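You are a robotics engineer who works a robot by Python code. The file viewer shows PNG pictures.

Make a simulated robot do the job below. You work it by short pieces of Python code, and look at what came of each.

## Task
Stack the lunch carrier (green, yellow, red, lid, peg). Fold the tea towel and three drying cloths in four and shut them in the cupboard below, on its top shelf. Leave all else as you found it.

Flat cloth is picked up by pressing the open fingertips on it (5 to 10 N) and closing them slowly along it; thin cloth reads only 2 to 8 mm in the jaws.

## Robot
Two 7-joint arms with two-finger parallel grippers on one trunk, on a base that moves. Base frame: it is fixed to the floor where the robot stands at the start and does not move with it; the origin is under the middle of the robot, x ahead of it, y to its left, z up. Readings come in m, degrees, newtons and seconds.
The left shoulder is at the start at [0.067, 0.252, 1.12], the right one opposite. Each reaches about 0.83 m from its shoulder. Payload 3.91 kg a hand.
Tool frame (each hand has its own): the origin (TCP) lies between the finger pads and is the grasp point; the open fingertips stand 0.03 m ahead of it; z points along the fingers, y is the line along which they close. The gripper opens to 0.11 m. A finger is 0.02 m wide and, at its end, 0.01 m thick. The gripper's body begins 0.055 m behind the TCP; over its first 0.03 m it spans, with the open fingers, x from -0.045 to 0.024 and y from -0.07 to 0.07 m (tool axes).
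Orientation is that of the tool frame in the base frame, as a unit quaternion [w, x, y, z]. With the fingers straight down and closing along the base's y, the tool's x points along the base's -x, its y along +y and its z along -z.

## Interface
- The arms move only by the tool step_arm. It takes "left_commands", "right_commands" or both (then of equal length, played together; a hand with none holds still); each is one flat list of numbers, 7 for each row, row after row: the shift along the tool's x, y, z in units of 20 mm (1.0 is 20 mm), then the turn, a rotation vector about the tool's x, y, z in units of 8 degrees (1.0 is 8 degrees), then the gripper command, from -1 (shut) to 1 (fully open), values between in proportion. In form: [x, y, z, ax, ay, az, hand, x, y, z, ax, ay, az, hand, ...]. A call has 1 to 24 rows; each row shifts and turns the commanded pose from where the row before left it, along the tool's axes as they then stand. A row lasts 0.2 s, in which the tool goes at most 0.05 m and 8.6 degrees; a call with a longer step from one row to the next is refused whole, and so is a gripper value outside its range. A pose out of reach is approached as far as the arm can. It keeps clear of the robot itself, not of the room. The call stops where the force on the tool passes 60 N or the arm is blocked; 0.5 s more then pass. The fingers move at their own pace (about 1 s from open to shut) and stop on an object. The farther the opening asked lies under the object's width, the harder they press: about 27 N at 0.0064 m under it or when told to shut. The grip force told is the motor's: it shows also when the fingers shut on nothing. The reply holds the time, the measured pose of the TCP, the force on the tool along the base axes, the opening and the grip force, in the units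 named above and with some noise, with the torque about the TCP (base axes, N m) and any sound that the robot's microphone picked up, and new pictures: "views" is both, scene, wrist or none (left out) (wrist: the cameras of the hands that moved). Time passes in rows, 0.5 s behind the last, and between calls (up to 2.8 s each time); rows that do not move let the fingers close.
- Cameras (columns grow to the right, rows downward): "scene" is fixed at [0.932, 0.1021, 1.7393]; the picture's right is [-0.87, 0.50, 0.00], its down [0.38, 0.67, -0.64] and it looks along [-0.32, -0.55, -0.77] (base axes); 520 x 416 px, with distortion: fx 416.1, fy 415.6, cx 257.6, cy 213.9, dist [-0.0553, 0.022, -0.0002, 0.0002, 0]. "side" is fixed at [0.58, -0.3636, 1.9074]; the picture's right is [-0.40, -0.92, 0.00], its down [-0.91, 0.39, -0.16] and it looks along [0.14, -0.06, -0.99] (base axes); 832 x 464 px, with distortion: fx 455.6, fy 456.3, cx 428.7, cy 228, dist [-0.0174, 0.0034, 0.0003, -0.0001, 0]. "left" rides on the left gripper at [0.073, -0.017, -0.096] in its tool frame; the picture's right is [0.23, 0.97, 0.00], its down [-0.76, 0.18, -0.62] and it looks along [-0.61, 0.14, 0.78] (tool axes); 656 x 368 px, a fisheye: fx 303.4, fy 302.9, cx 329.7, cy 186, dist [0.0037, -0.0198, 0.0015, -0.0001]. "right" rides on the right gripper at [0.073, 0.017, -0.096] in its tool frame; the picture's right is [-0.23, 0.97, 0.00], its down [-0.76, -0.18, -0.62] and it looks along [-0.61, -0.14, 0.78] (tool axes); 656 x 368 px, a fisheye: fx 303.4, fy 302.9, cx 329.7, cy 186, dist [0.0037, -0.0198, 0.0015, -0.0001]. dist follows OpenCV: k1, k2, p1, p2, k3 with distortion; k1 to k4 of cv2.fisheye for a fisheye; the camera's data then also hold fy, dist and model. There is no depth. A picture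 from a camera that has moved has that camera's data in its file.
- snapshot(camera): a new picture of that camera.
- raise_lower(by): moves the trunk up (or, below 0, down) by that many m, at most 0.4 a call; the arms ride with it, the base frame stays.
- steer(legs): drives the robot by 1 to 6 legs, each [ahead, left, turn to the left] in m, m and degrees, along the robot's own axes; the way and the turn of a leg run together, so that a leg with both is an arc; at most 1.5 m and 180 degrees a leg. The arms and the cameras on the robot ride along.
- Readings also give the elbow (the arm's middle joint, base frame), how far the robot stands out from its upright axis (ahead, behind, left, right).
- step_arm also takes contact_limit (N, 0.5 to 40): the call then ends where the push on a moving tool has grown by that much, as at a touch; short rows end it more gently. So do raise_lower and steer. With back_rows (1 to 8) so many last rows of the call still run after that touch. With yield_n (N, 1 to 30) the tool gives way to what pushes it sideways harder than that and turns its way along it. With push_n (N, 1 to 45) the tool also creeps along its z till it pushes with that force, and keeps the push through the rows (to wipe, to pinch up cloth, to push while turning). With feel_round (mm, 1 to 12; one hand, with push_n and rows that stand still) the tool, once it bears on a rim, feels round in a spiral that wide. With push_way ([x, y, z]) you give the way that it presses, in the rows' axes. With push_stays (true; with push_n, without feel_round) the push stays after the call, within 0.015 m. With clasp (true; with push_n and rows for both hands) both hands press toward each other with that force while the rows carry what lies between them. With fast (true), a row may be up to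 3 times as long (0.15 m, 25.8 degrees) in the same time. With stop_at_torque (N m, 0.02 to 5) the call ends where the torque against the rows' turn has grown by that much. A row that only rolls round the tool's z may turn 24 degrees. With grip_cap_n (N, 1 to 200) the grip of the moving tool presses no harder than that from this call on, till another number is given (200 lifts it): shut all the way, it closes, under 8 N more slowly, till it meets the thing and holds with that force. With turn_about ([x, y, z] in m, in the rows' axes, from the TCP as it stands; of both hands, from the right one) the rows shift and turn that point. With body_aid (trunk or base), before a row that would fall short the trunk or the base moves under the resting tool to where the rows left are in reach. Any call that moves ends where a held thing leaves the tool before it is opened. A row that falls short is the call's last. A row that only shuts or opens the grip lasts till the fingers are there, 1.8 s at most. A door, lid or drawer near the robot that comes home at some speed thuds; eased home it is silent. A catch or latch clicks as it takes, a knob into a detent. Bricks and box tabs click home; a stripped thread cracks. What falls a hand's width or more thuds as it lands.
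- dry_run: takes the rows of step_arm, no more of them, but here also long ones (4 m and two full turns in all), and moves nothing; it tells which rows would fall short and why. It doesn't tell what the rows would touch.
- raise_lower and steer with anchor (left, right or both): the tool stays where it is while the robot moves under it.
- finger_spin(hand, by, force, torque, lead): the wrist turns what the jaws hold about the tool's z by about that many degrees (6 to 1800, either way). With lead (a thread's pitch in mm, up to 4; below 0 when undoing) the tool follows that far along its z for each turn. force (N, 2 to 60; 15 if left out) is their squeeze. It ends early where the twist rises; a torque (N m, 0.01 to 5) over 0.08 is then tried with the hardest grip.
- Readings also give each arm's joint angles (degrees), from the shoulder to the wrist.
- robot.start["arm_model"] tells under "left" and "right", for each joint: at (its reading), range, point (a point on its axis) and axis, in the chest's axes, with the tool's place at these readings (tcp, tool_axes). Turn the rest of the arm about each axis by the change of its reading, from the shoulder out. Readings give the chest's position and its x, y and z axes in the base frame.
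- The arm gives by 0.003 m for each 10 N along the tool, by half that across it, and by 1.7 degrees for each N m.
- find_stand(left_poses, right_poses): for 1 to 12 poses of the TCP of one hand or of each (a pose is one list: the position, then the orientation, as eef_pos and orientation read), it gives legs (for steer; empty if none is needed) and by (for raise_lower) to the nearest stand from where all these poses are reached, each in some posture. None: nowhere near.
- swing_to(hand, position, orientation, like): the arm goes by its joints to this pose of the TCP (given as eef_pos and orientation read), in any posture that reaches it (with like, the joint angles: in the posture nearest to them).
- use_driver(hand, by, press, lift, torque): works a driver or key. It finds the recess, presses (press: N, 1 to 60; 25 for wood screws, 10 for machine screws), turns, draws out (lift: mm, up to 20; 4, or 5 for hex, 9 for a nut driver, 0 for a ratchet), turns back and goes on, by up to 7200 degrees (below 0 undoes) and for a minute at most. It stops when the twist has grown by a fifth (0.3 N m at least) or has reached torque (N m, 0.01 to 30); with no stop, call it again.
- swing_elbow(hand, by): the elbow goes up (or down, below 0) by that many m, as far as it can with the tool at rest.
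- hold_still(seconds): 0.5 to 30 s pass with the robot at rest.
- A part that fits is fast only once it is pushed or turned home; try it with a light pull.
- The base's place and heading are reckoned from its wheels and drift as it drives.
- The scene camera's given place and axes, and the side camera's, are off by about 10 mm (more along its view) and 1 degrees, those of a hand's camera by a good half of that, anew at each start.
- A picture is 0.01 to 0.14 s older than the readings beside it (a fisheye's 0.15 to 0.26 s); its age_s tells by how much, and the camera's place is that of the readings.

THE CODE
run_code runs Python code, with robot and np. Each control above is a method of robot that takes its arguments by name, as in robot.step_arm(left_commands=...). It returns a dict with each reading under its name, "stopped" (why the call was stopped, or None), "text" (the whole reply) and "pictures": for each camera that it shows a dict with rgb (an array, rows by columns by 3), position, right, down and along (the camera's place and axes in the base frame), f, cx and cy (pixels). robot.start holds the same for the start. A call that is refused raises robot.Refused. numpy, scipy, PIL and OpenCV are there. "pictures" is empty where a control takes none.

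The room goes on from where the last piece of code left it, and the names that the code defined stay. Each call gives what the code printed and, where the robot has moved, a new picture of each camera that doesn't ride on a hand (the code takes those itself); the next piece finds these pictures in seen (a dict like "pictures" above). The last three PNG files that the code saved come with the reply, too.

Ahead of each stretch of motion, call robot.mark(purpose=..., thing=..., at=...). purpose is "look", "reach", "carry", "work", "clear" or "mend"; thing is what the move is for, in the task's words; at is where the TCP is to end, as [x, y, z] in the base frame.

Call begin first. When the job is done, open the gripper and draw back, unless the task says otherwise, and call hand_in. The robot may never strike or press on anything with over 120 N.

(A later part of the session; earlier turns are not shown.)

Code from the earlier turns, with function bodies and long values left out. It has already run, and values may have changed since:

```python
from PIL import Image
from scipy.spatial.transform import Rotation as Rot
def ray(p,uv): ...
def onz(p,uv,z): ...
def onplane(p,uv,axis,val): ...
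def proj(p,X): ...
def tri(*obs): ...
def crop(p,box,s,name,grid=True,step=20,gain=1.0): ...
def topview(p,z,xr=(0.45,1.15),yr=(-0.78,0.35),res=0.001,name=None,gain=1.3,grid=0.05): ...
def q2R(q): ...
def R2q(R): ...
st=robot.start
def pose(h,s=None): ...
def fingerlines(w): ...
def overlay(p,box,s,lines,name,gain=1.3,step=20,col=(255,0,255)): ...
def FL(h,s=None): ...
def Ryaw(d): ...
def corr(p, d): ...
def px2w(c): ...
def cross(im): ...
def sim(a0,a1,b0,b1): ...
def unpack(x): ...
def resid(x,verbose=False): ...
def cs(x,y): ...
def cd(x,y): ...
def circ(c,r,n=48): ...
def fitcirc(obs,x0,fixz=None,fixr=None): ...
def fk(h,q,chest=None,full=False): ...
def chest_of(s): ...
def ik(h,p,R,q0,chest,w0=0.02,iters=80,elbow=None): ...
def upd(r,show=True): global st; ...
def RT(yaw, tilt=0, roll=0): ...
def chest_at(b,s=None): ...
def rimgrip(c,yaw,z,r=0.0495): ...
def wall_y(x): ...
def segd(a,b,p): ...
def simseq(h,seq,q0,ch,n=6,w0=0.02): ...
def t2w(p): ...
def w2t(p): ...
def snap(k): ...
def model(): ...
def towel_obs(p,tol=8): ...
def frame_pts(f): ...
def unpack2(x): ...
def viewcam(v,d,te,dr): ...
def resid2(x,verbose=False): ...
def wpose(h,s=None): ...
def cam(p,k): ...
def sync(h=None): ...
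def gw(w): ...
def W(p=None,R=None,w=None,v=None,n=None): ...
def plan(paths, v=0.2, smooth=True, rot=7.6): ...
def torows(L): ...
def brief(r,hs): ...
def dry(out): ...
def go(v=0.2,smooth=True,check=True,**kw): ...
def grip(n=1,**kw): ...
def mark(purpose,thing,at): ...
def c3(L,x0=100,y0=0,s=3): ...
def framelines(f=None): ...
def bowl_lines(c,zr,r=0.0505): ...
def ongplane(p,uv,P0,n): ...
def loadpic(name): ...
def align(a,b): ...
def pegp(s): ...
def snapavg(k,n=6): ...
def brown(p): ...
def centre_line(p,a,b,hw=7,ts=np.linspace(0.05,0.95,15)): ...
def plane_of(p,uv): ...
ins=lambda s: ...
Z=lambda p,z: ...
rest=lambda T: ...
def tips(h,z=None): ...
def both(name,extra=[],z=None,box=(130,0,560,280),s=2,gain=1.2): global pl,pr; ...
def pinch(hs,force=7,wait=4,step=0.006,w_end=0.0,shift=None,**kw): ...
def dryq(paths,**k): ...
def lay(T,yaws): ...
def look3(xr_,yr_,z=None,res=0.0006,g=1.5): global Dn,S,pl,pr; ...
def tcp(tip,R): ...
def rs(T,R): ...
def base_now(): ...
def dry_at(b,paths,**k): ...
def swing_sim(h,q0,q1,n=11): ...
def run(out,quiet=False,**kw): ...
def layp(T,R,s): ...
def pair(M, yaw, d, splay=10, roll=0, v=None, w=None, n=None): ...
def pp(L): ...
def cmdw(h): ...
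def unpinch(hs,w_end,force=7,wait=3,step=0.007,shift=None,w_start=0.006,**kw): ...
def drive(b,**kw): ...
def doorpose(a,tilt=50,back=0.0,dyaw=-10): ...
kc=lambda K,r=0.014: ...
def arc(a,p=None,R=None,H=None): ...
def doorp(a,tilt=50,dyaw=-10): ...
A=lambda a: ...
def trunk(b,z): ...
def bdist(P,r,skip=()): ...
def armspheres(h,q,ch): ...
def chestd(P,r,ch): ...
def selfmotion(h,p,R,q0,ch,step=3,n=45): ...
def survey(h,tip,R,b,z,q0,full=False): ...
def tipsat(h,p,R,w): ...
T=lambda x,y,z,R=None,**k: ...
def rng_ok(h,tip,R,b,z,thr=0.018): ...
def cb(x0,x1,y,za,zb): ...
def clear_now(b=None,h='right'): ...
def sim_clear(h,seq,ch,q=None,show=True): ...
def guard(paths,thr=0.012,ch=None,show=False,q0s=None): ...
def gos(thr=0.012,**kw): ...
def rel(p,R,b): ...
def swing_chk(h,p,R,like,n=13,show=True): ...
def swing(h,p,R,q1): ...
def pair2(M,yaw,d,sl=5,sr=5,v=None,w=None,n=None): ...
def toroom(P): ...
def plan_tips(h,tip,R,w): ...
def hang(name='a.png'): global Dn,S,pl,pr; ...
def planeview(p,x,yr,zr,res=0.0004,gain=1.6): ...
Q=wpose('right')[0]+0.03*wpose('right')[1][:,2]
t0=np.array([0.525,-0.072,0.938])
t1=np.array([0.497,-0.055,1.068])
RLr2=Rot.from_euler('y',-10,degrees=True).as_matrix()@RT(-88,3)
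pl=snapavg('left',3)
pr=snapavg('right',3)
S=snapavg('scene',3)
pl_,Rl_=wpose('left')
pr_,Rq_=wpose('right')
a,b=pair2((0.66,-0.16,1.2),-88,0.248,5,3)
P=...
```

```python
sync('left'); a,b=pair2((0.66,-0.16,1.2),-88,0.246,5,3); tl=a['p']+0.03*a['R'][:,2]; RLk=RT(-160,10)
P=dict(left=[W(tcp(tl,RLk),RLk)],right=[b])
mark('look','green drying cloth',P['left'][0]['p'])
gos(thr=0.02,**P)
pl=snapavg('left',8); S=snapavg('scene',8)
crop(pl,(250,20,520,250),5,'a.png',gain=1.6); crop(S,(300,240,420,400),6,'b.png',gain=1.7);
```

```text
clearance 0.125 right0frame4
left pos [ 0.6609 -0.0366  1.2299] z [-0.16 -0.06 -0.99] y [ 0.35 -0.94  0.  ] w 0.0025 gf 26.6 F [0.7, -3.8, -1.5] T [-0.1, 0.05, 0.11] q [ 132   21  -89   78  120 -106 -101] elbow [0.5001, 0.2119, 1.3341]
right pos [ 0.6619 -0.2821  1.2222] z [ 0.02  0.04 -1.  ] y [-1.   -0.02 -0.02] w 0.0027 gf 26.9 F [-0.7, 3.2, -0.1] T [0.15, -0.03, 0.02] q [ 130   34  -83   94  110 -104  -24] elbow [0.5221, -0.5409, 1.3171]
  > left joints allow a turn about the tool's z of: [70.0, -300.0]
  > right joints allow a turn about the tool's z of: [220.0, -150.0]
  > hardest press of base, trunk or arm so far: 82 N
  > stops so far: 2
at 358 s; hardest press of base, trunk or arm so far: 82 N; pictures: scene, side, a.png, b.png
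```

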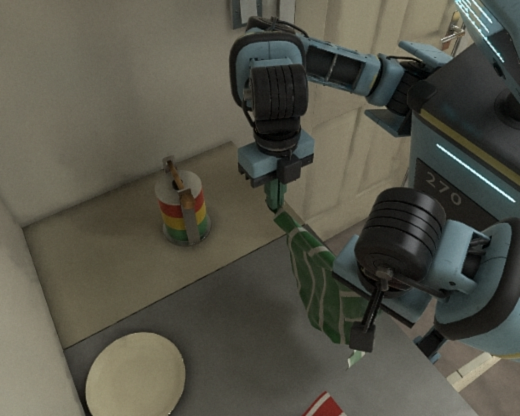

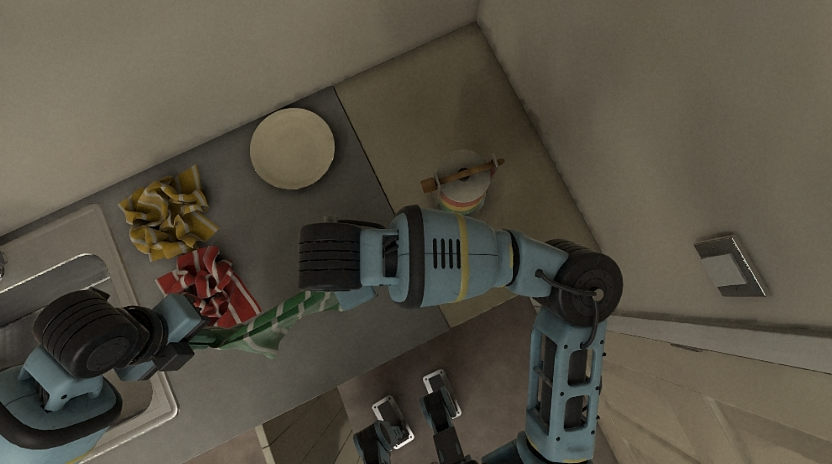

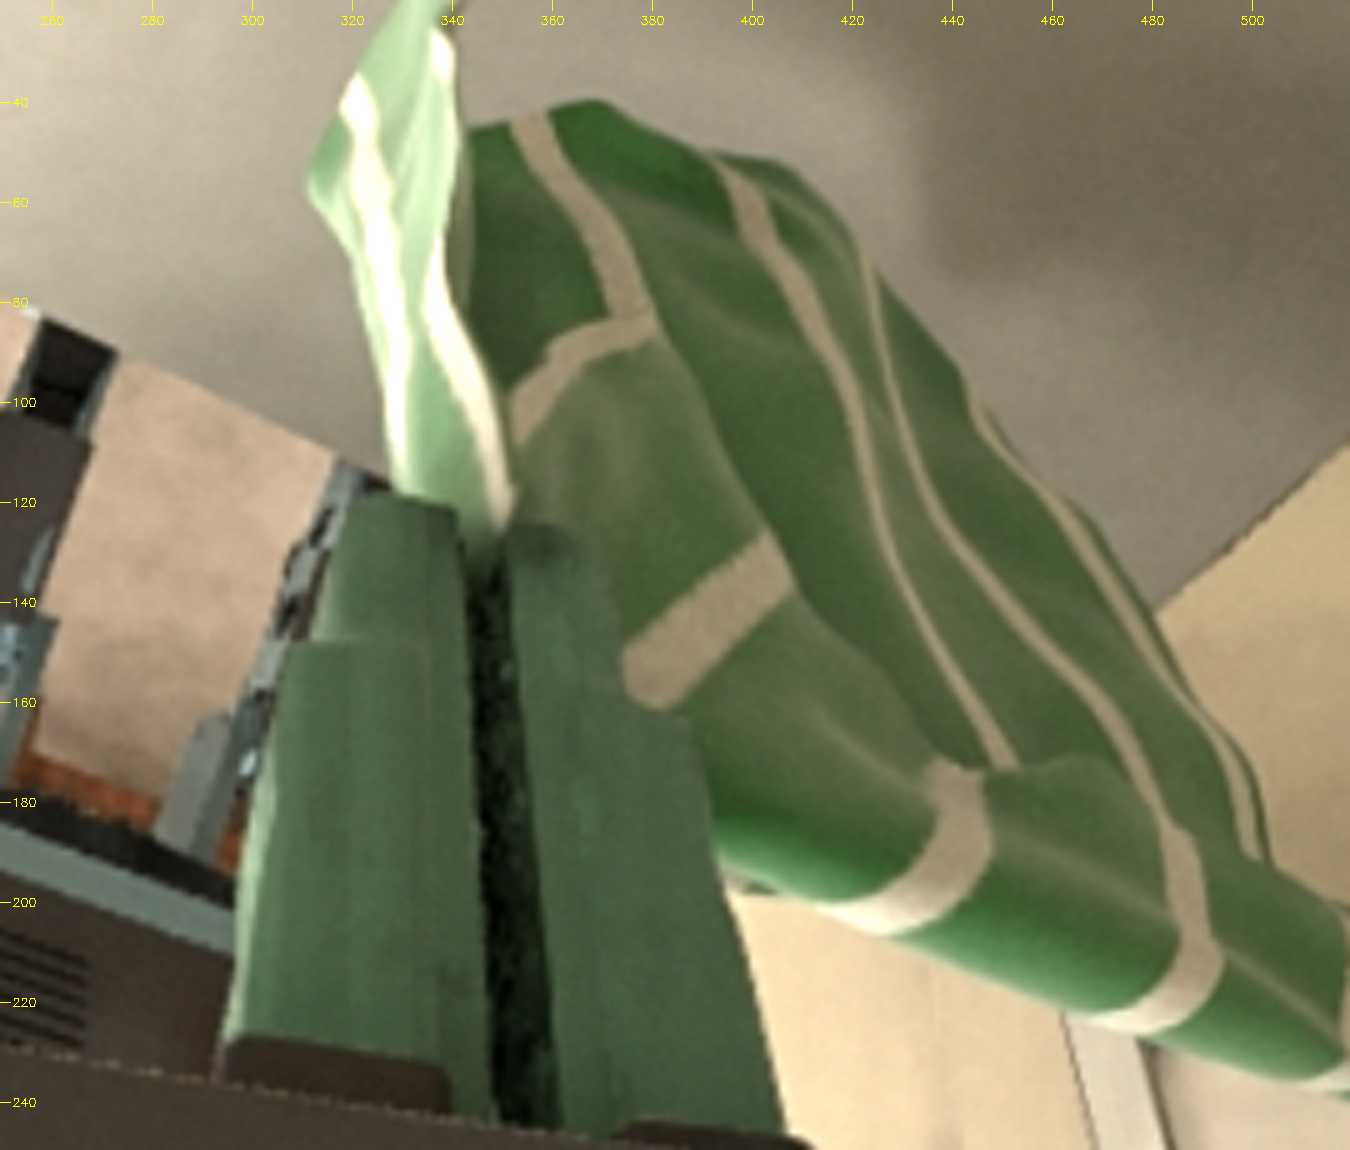

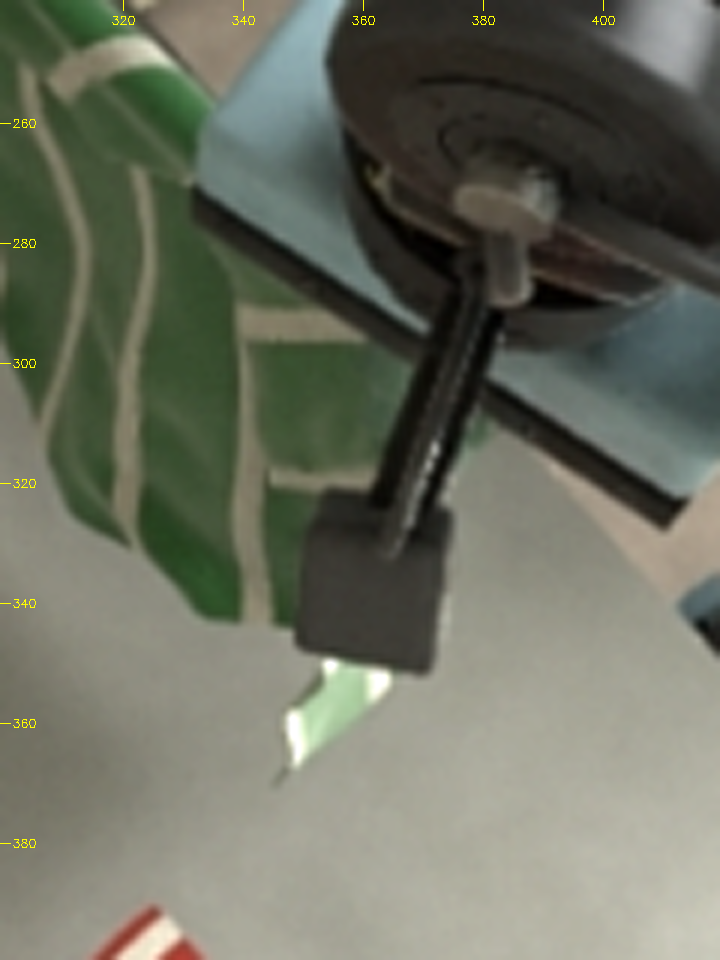

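```python
Ry=lambda a:Rot.from_euler('y',-a,degrees=True).as_matrix()
def pair3(M,d,roll,dzr=0,sl=5,sr=-4,v=None):
    a,b=pair2(M,-88,d,sl,sr,v=v); tl=a['p']+0.03*a['R'][:,2]; R=Ry(roll)@a['R']; b['p']=b['p']+[0,0,dzr]
    return W(tcp(tl,R),R,v=v),b
L=[pair3((0.565,-0.17,1.17),0.245,0,sr=0,v=0.15),pair3((0.56,-0.175,1.135),0.245,5,sr=0,v=0.12),pair3((0.69,-0.175,1.0),0.245,35,v=0.12),pair3((0.715,-0.175,0.988),0.245,35,v=0.08)]
print(guard(pp(L),None,show=True),dryq(pp(L)))
mark('mend','green drying cloth',L[-1][0]['p'])
gos(thr=0.025,**pp(L))
pl=snapavg('left',3); S=snapavg('scene',3)
a=crop(pl,(200,0,520,240),3,None,gain=1.2); b=crop(S,(190,236,370,416),4,None,gain=1.5)
Image.fromarray(np.hstack([a,b])).save('a.png')
```

```text
left 0 [ 0.561 -0.045  1.2  ] min 0.248 door0 [ 146   30 -101  110  125  -82  -15] elbow [0.45 0.26 1.39] err 0.000
   left 1 [ 0.553 -0.05   1.165] min 0.248 door0 [ 146   30 -104  118  117  -75   -9] elbow [0.45 0.26 1.38] err 0.000
   left 2 [ 0.669 -0.05   1.024] min 0.122 counter14 [ 133   24 -122  119   60  -58   15] elbow [0.5  0.23 1.32] err 0.000
   left 3 [ 0.694 -0.05   1.012] min 0.110 counter14 [ 131   22 -123  114   60  -55   12] elbow [0.5  0.23 1.31] err 0.000
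   right 0 [ 0.569 -0.292  1.2  ] min 0.087 frame4 [ 131   42  -82  116  115 -102  -10] elbow [ 0.5  -0.58  1.31] err 0.000
   right 1 [ 0.564 -0.297  1.165] min 0.076 frame4 [128  44 -84 120 112 -99  -9] elbow [ 0.5  -0.59  1.29] err 0.000
   right 2 [ 0.694 -0.295  1.03 ] min 0.065 peg12 [114  35 -95  97  92 -91 -27] elbow [ 0.54 -0.55  1.23] err 0.000
   right 3 [ 0.719 -0.295  1.018] min 0.044 peg12 [112  33 -95  91  91 -90 -31] elbow [ 0.54 -0.54  1.22] err 0.000
(np.float64(0.044275702972902335), 'right3peg12') every row is in reach
clearance 0.044 right3peg12
left pos [ 0.6929 -0.0493  1.0117] z [ 0.57 -0.08 -0.82] y [0.82 0.03 0.57] w 0.0024 gf 27.6 F [-0.1, -1.6, 0.9] T [-0.08, 0.1, -0.05] q [ 128   25 -120  115   58  -58   10] elbow [0.502, 0.2411, 1.297]
right pos [ 0.7195 -0.297   1.0102] z [ 0.01 -0.08 -1.  ] y [-1.   -0.02 -0.01] w 0.0027 gf 27.6 F [-0.1, 1.3, 0.1] T [0.15, -0.01, 0.02] q [113  32 -97  91  91 -89 -29] elbow [0.547, -0.531, 1.225]
  > left joints allow a turn about the tool's z of: [200.0, -250.0]
  > right joints allow a turn about the tool's z of: [200.0, -140.0]
  > hardest press of base, trunk or arm so far: 82 N
  > stops so far: 2
at 363 s; hardest press of base, trunk or arm so far: 82 N; pictures: scene, side, a.png
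```

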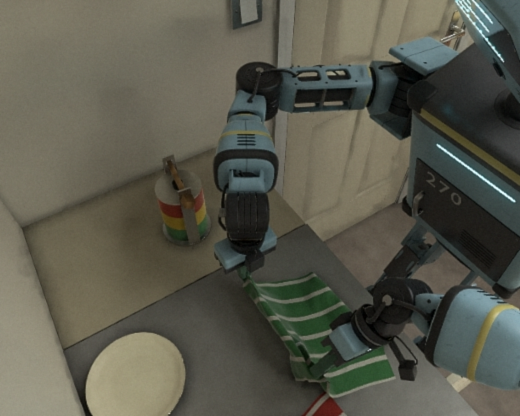

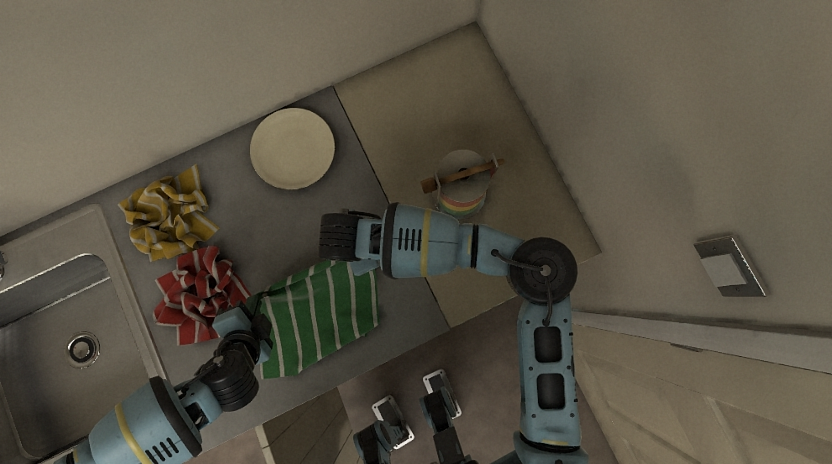

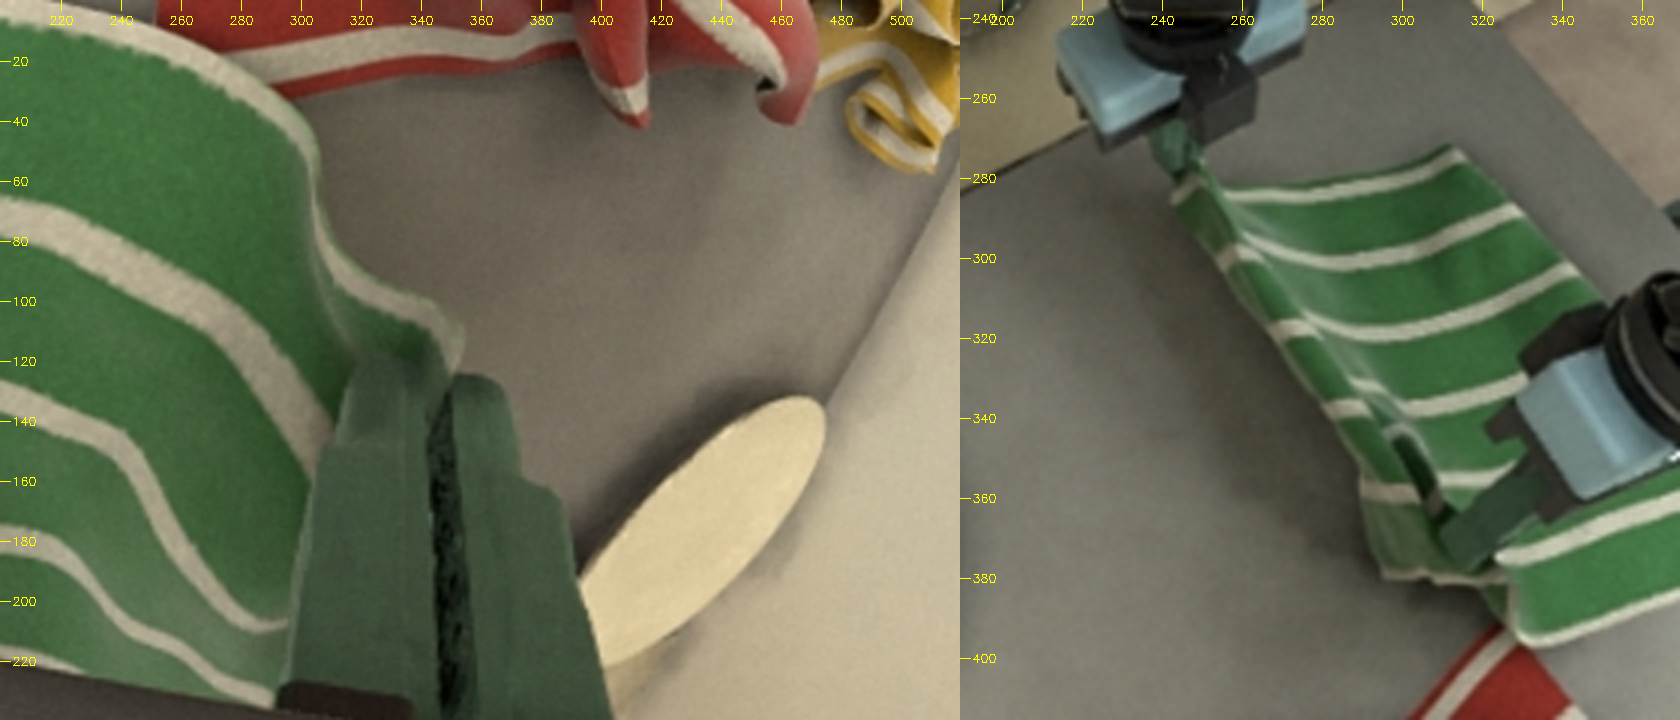

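```python
import inspect
for h in ('left','right'):
    p,R=wpose(h); print(h,(p+0.03*R[:,2]).round(4),R[:,2].round(2),R[:,1].round(2),st[h+'_gripper_width'],np.round(st[h+'_joint angles']))
look3((0.48,0.92),(-0.38,0.22),res=0.0008)
Image.fromarray(np.hstack([crop(S,(200,150,520,416),3,None,gain=1.5)])).save('c.png')
```

```text
left [ 0.71   -0.0518  0.9872] [ 0.57 -0.08 -0.82] [0.82 0.03 0.57] 0.0024 [ 128.   25. -120.  115.   58.  -58.   10.]
right [ 0.7199 -0.2993  0.9803] [ 0.01 -0.08 -1.  ] [-1.   -0.02 -0.01] 0.0027 [113.  32. -97.  91.  91. -89. -29.]
at 363 s; hardest press of base, trunk or arm so far: 82 N; pictures: a.png, b.png, c.png
```

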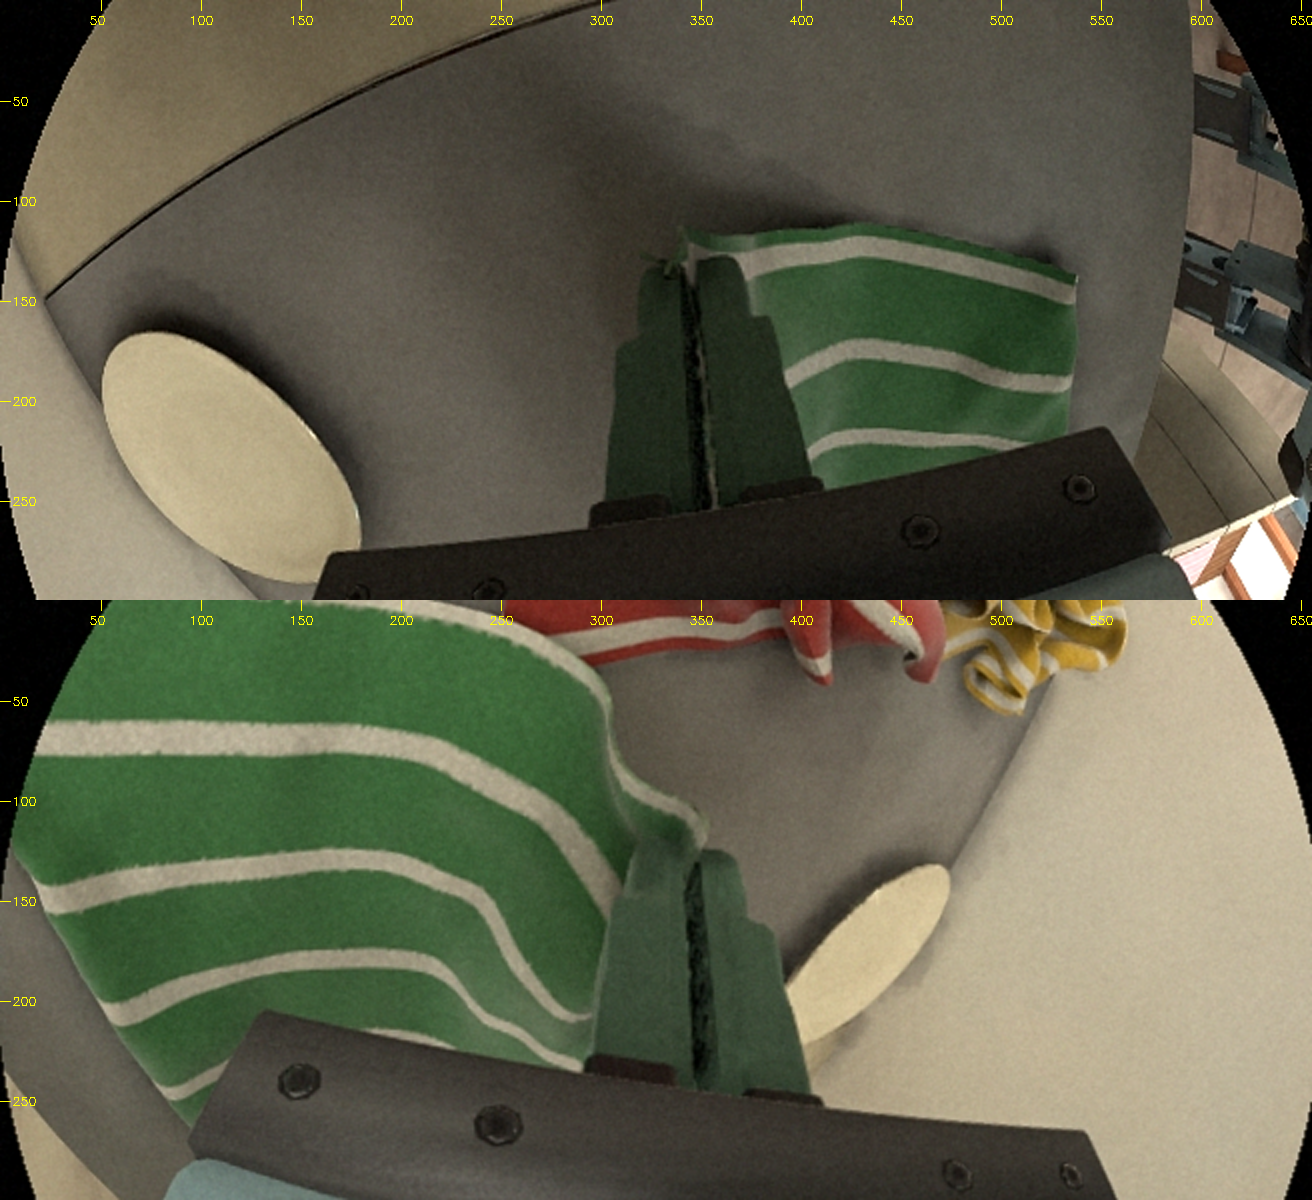

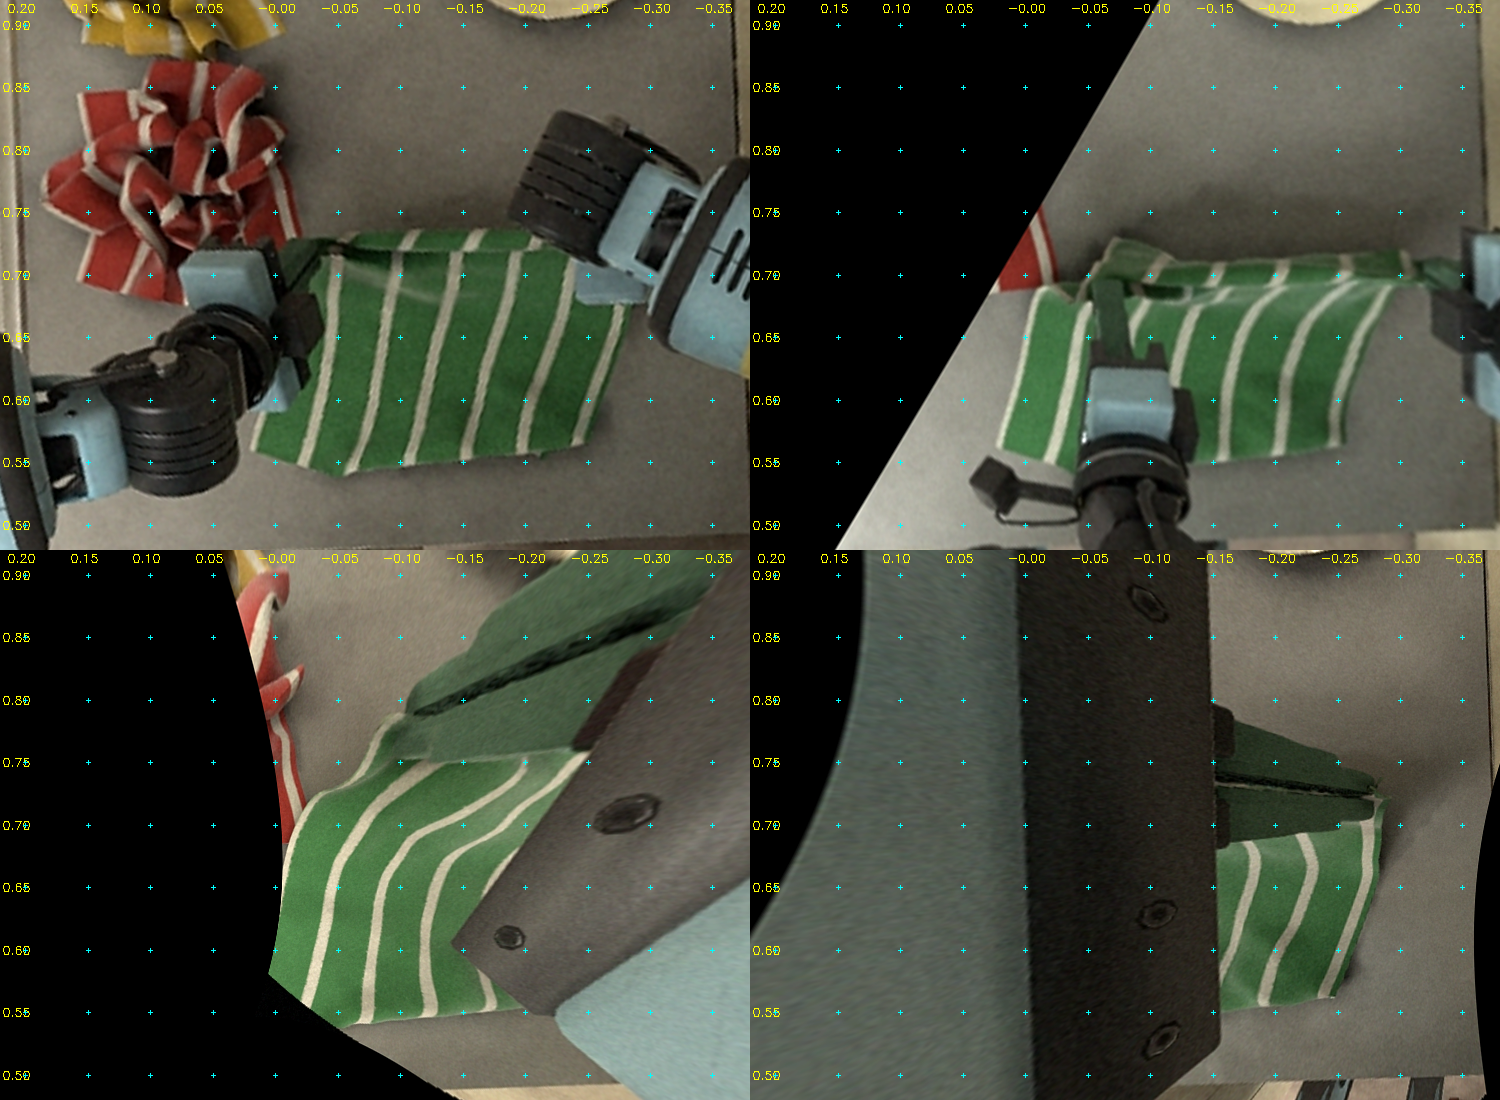

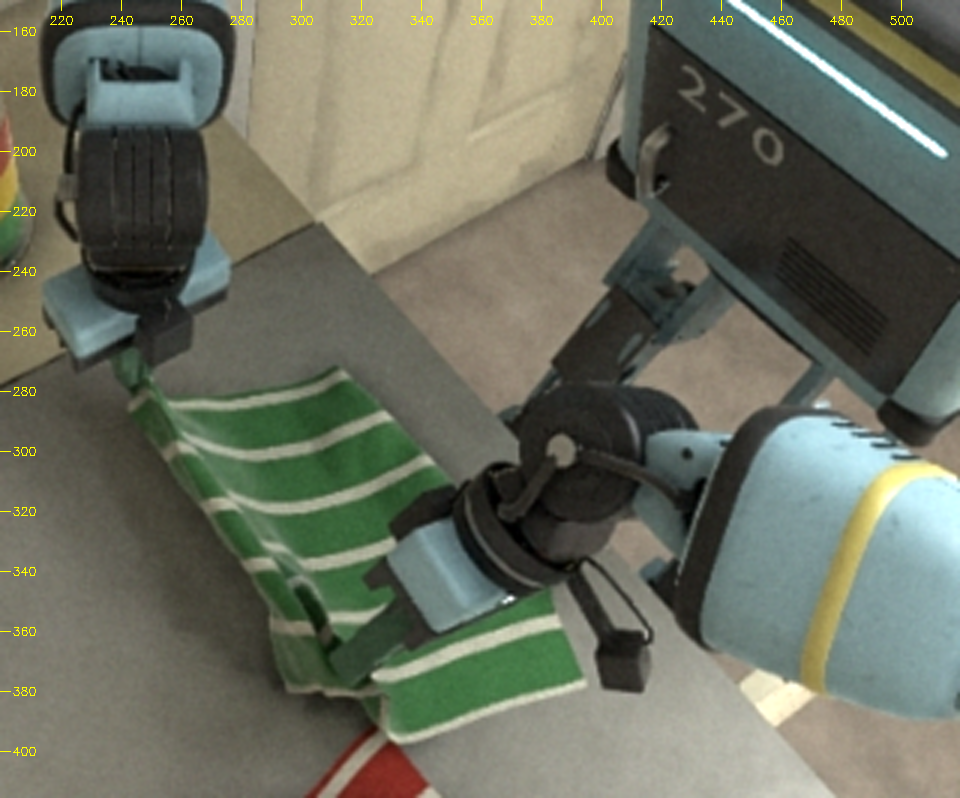

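```python
S=snapavg('scene',4); Dn=snapavg('side',4)
u=proj(Dn,np.array([[0.72,-0.05,0.95]]))[0]; print(u)
a=crop(S,(270,330,350,410),9,None,step=10,gain=1.7); b=crop(Dn,(int(u[0])-40,int(u[1])-40,int(u[0])+40,int(u[1])+40),9,None,step=10,gain=1.9)
Image.fromarray(np.hstack([a,b])).save('a.png')
```

```text
[259.5664 294.2722]
at 363 s; hardest press of base, trunk or arm so far: 82 N; pictures: a.png
```

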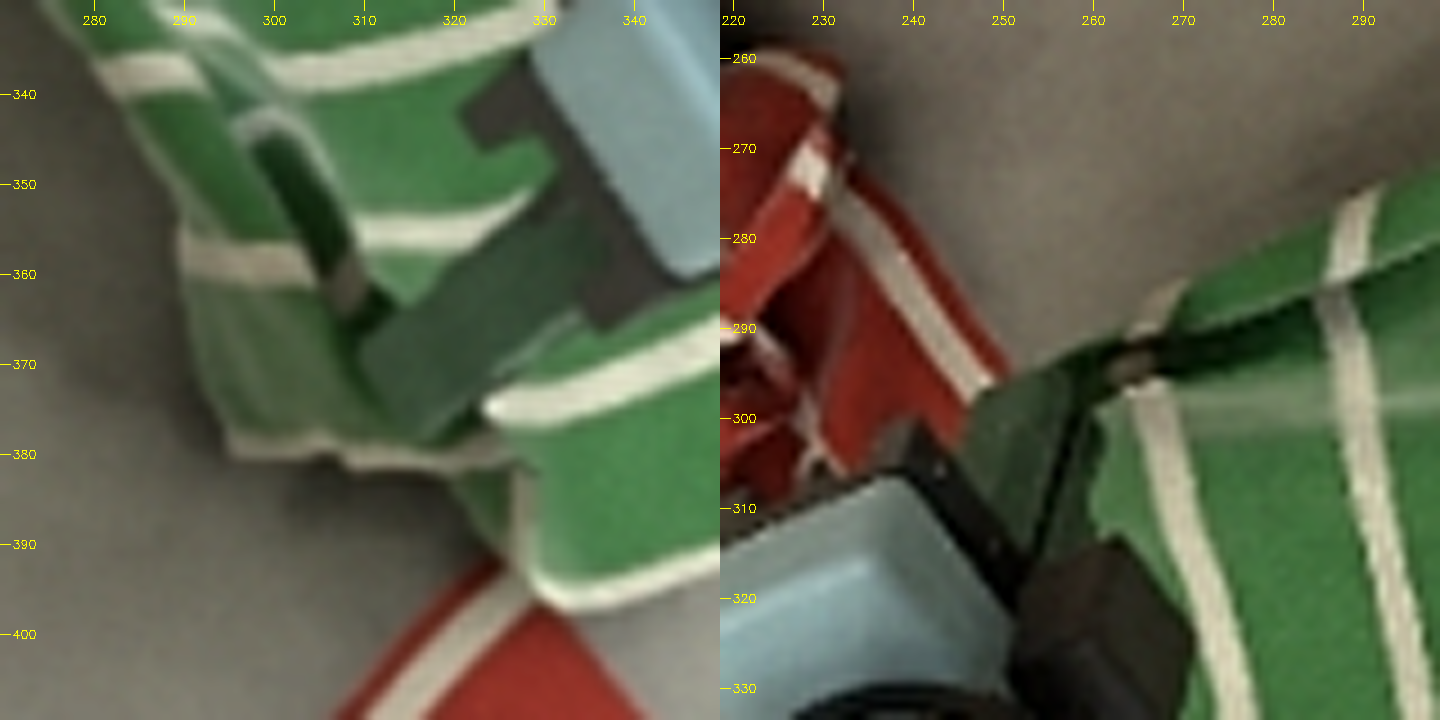

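```python
for z in (0.91,0.92,0.93,0.94,0.95): print(z,onz(S,(295,380),z).round(3),onz(S,(289.5,357),z).round(3))
print('tips in scene',proj(S,np.array([[0.71,-0.0518,0.9872]])), 'side',proj(Dn,np.array([[0.71,-0.0518,0.9872]])))
print(tri((S,(289.5,357)),(Dn,(269.5,284.5))))
```

```text
0.91 [ 0.73  -0.073  0.91 ] [ 0.715 -0.117  0.91 ]
0.92 [ 0.732 -0.071  0.92 ] [ 0.717 -0.114  0.92 ]
0.93 [ 0.735 -0.069  0.93 ] [ 0.72  -0.111  0.93 ]
0.94 [ 0.737 -0.066  0.94 ] [ 0.722 -0.108  0.94 ]
0.95 [ 0.739 -0.064  0.95 ] [ 0.725 -0.106  0.95 ]
tips in scene [[314.0417 370.9883]] side [[255.4648 298.5542]]
(array([ 0.7293, -0.0913,  0.989 ]), [0.006, 0.006])
at 363 s; hardest press of base, trunk or arm so far: 82 N; pictures: none, as the robot has not moved
```

```python
mark('work','green drying cloth',(0.728,-0.066,0.95))
L=[pair3((0.752,-0.188,0.975),0.243,35,0.0,v=0.08),
   pair3((0.752,-0.188,0.953),0.243,33,0.02,v=0.06),
   pair3((0.738,-0.188,0.936),0.24,24,0.035,v=0.05)]
for a,b in L: print((a['p']+0.03*a['R'][:,2]).round(3),(b['p']+0.03*b['R'][:,2]).round(3))
guard(pp(L),0.012,show=True)
r=gos(**pp(L),v=0.08)
look3((0.52,0.92),(-0.38,0.14),res=0.0007)
Image.fromarray(crop(S,(220,280,380,416),6,None,gain=1.6)).save('c.png')
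```

```text
[ 0.748 -0.067  0.975] [ 0.756 -0.309  0.975]
[ 0.748 -0.067  0.953] [ 0.756 -0.309  0.973]
[ 0.734 -0.068  0.936] [ 0.742 -0.308  0.971]
   left 0 [ 0.731 -0.064  0.999] min 0.097 counter14 [ 125   20 -119  104   61  -55    6] elbow [0.52 0.21 1.28] err 0.000
   left 1 [ 0.731 -0.064  0.978] min 0.078 counter14 [ 123   19 -120  102   61  -54    5] elbow [0.52 0.21 1.27] err 0.000
   left 2 [ 0.722 -0.065  0.963] min 0.075 counter14 [ 122   18 -120   98   74  -53   -4] elbow [0.52 0.2  1.27] err 0.000
   right 0 [ 0.756 -0.307  1.005] min 0.017 peg12 [112  30 -97  81  91 -88 -38] elbow [ 0.55 -0.52  1.22] err 0.000
   right 1 [ 0.756 -0.307  1.003] min 0.017 peg12 [111  30 -97  81  91 -88 -38] elbow [ 0.55 -0.52  1.22] err 0.000
   right 2 [ 0.742 -0.306  1.001] min 0.018 peg12 [111  32 -97  85  91 -88 -36] elbow [ 0.55 -0.53  1.22] err 0.000
clearance 0.017 right1peg12
left pos [ 0.7206 -0.0643  0.9627] z [ 0.4  -0.08 -0.91] y [0.91 0.03 0.4 ] w 0.0024 gf 27.4 F [0.6, -1.1, 1.0] T [-0.05, 0.11, -0.02] q [ 122   19 -120   99   73  -53   -4] elbow [0.522, 0.2099, 1.268]
right pos [ 0.7433 -0.3084  0.9942] z [ 0.01 -0.08 -1.  ] y [-1.   -0.02 -0.01] w 0.0027 gf 26.6 F [0.0, 0.4, -0.2] T [0.16, -0.01, 0.02] q [111  31 -97  85  89 -88 -34] elbow [0.5501, -0.5252, 1.2141]
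  > left joints allow a turn about the tool's z of: [170.0, -240.0]
  > right joints allow a turn about the tool's z of: [200.0, -130.0]
  > hardest press of base, trunk or arm so far: 82 N
  > stops so far: 2
at 366 s; hardest press of base, trunk or arm so far: 82 N; pictures: scene, side, a.png, b.png, c.png
```

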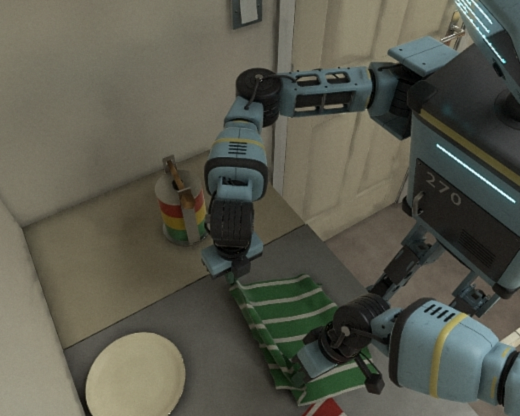

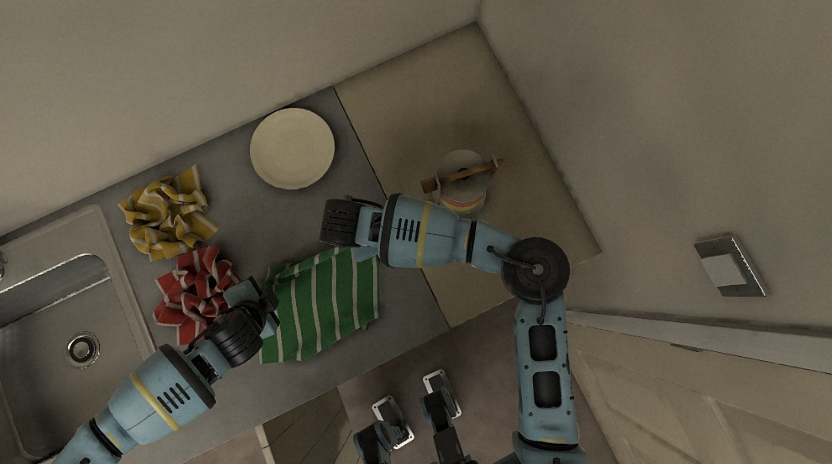

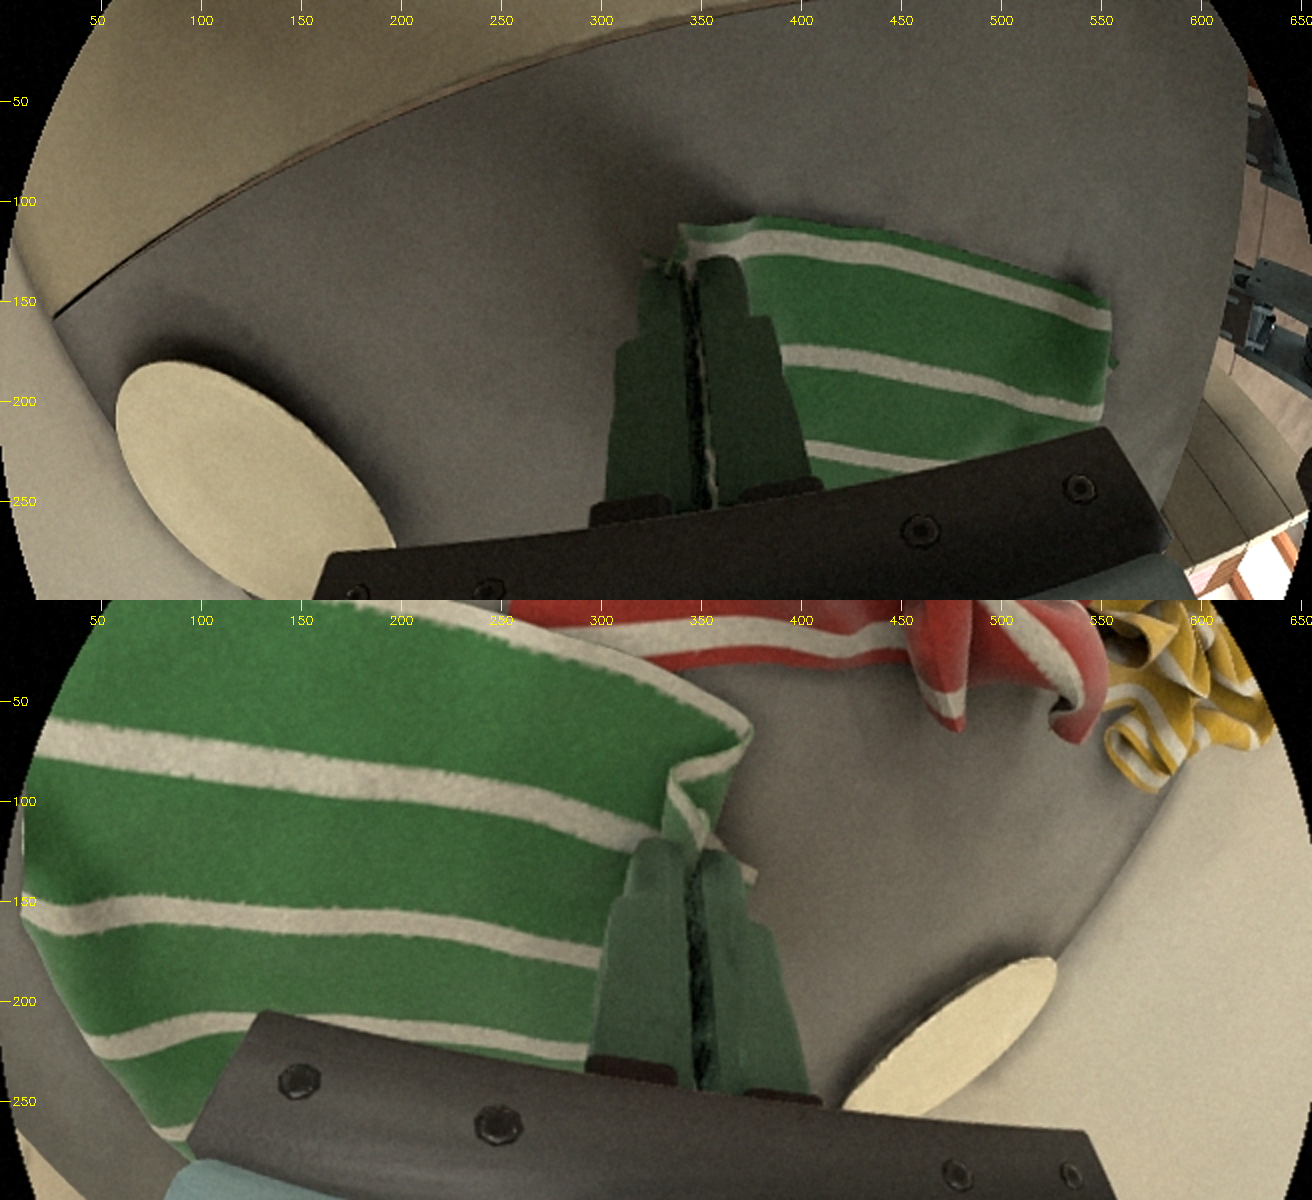

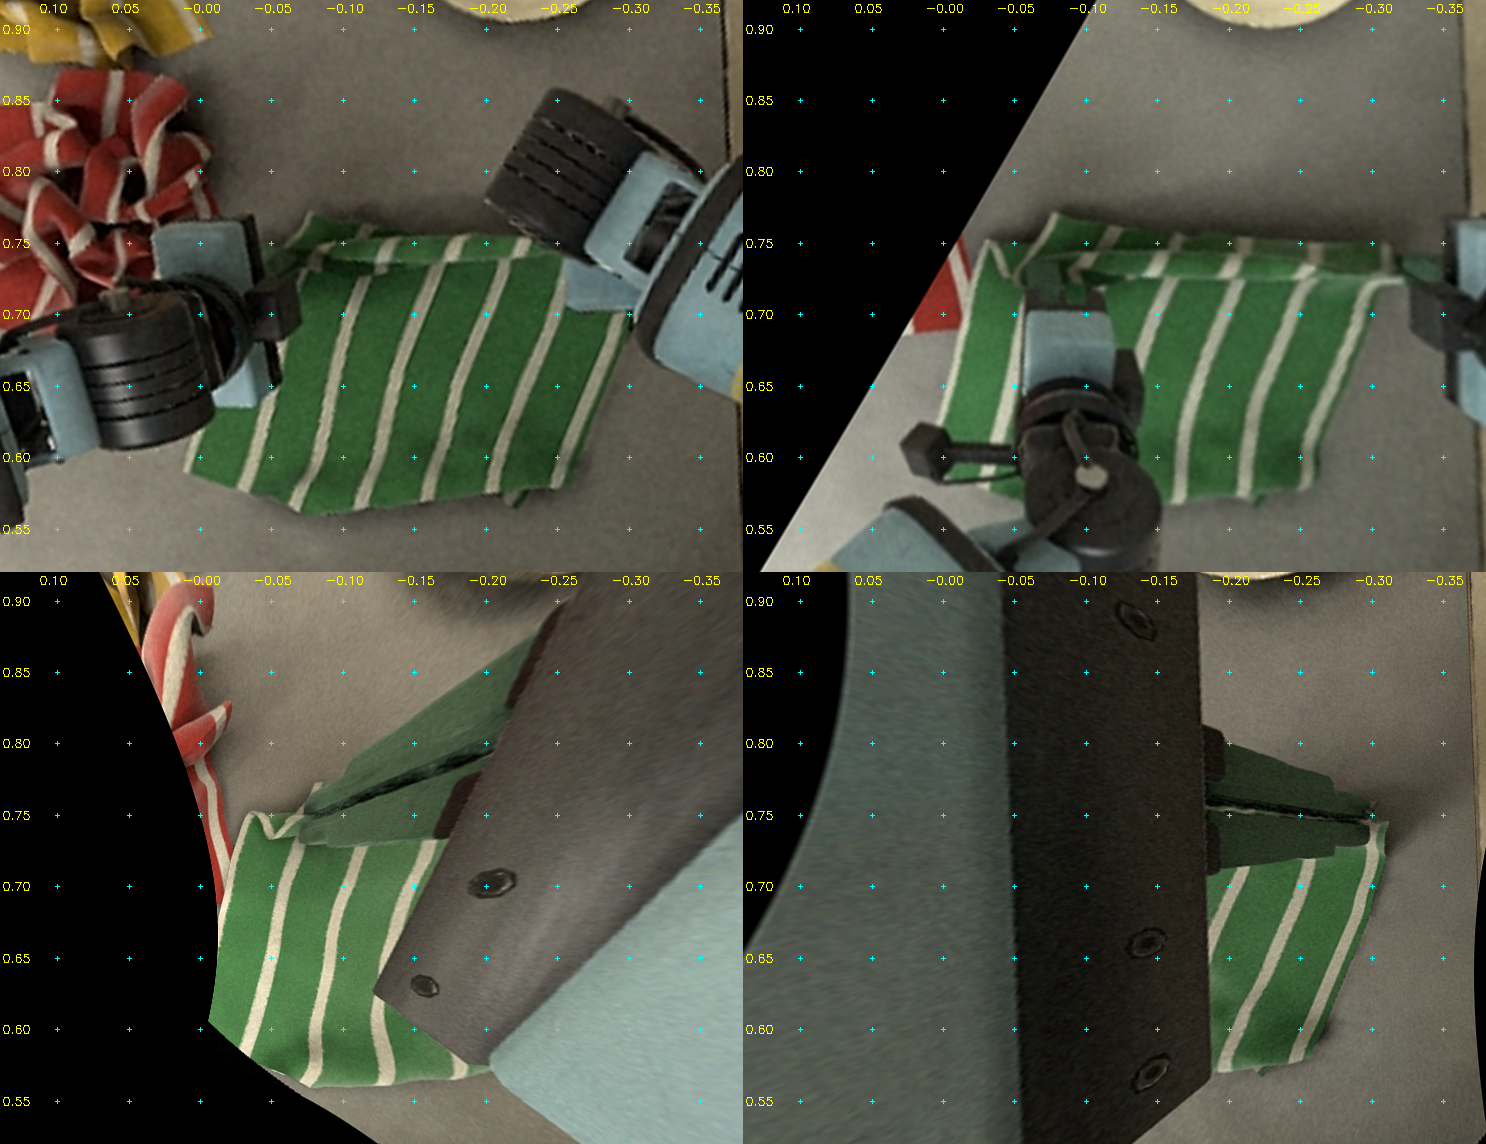

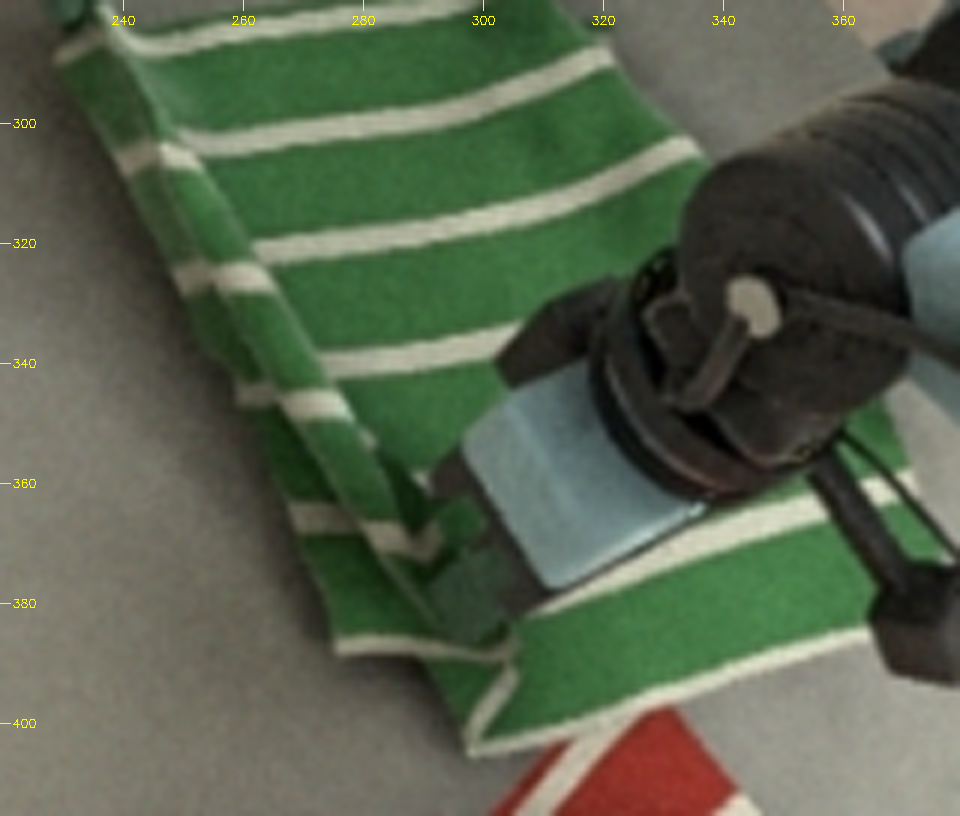

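```python
RLc=RT(-88,5)
mark('work','green drying cloth',tcp((0.716,-0.068,0.917),RLc))
r=gos(left=[T(0.72,-0.068,0.927,Ry(10)@RLc),T(0.716,-0.068,0.918,RLc)],v=0.05,thr=0.0)
r=unpinch(['left'],0.046,force=5,shift={'left':(0.014,0,0)})
mark('reach','green drying cloth',tcp((0.755,-0.075,0.945),RLc))
r=gos(left=[T(0.731,-0.068,0.935,RLc),T(0.75,-0.074,0.948,RLc)],v=0.08,thr=0.0)
look3((0.62,0.88),(-0.26,0.06),res=0.00045)
Image.fromarray(crop(S,(220,280,380,416),6,None,gain=1.6)).save('c.png')
```

```text
clearance 0.078 left0counter14
left pos [ 0.7151 -0.0642  0.9481] z [-0.   -0.08 -1.  ] y [ 1.    0.04 -0.  ] w 0.0024 gf 27.2 F [0.5, -2.8, 1.3] T [-0.06, 0.03, 0.0] q [ 115   16 -113   80  103  -67  -31] elbow [0.533, 0.19, 1.2328]
  > left joints allow a turn about the tool's z of: [140.0, -220.0]
  > hardest press of base, trunk or arm so far: 82 N
  > stops so far: 2
left pos [ 0.7293 -0.0643  0.9471] z [ 0.   -0.09 -1.  ] y [ 1.    0.04 -0.  ] w 0.0456 gf 0.1 F [-0.1, -0.3, -0.2] T [0.02, -0.01, 0.01] q [ 114   15 -112   76  104  -68  -34] elbow [0.5352, 0.183, 1.2271]
  > left joints allow a turn about the tool's z of: [140.0, -220.0]
  > hardest press of base, trunk or arm so far: 82 N
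  > stops so far: 2
clearance 0.090 left0counter13
left pos [ 0.7496 -0.071   0.98  ] z [ 0.   -0.08 -1.  ] y [ 1.    0.04 -0.  ] w 0.0456 gf 0.0 F [-0.1, -0.4, -0.2] T [0.03, -0.01, 0.02] q [ 115   12 -109   70  106  -72  -37] elbow [0.5369, 0.1681, 1.236]
  > left joints allow a turn about the tool's z of: [130.0, -220.0]
  > hardest press of base, trunk or arm so far: 82 N
  > stops so far: 2
at 372 s; hardest press of base, trunk or arm so far: 82 N; pictures: scene, side, a.png, b.png, c.png
```

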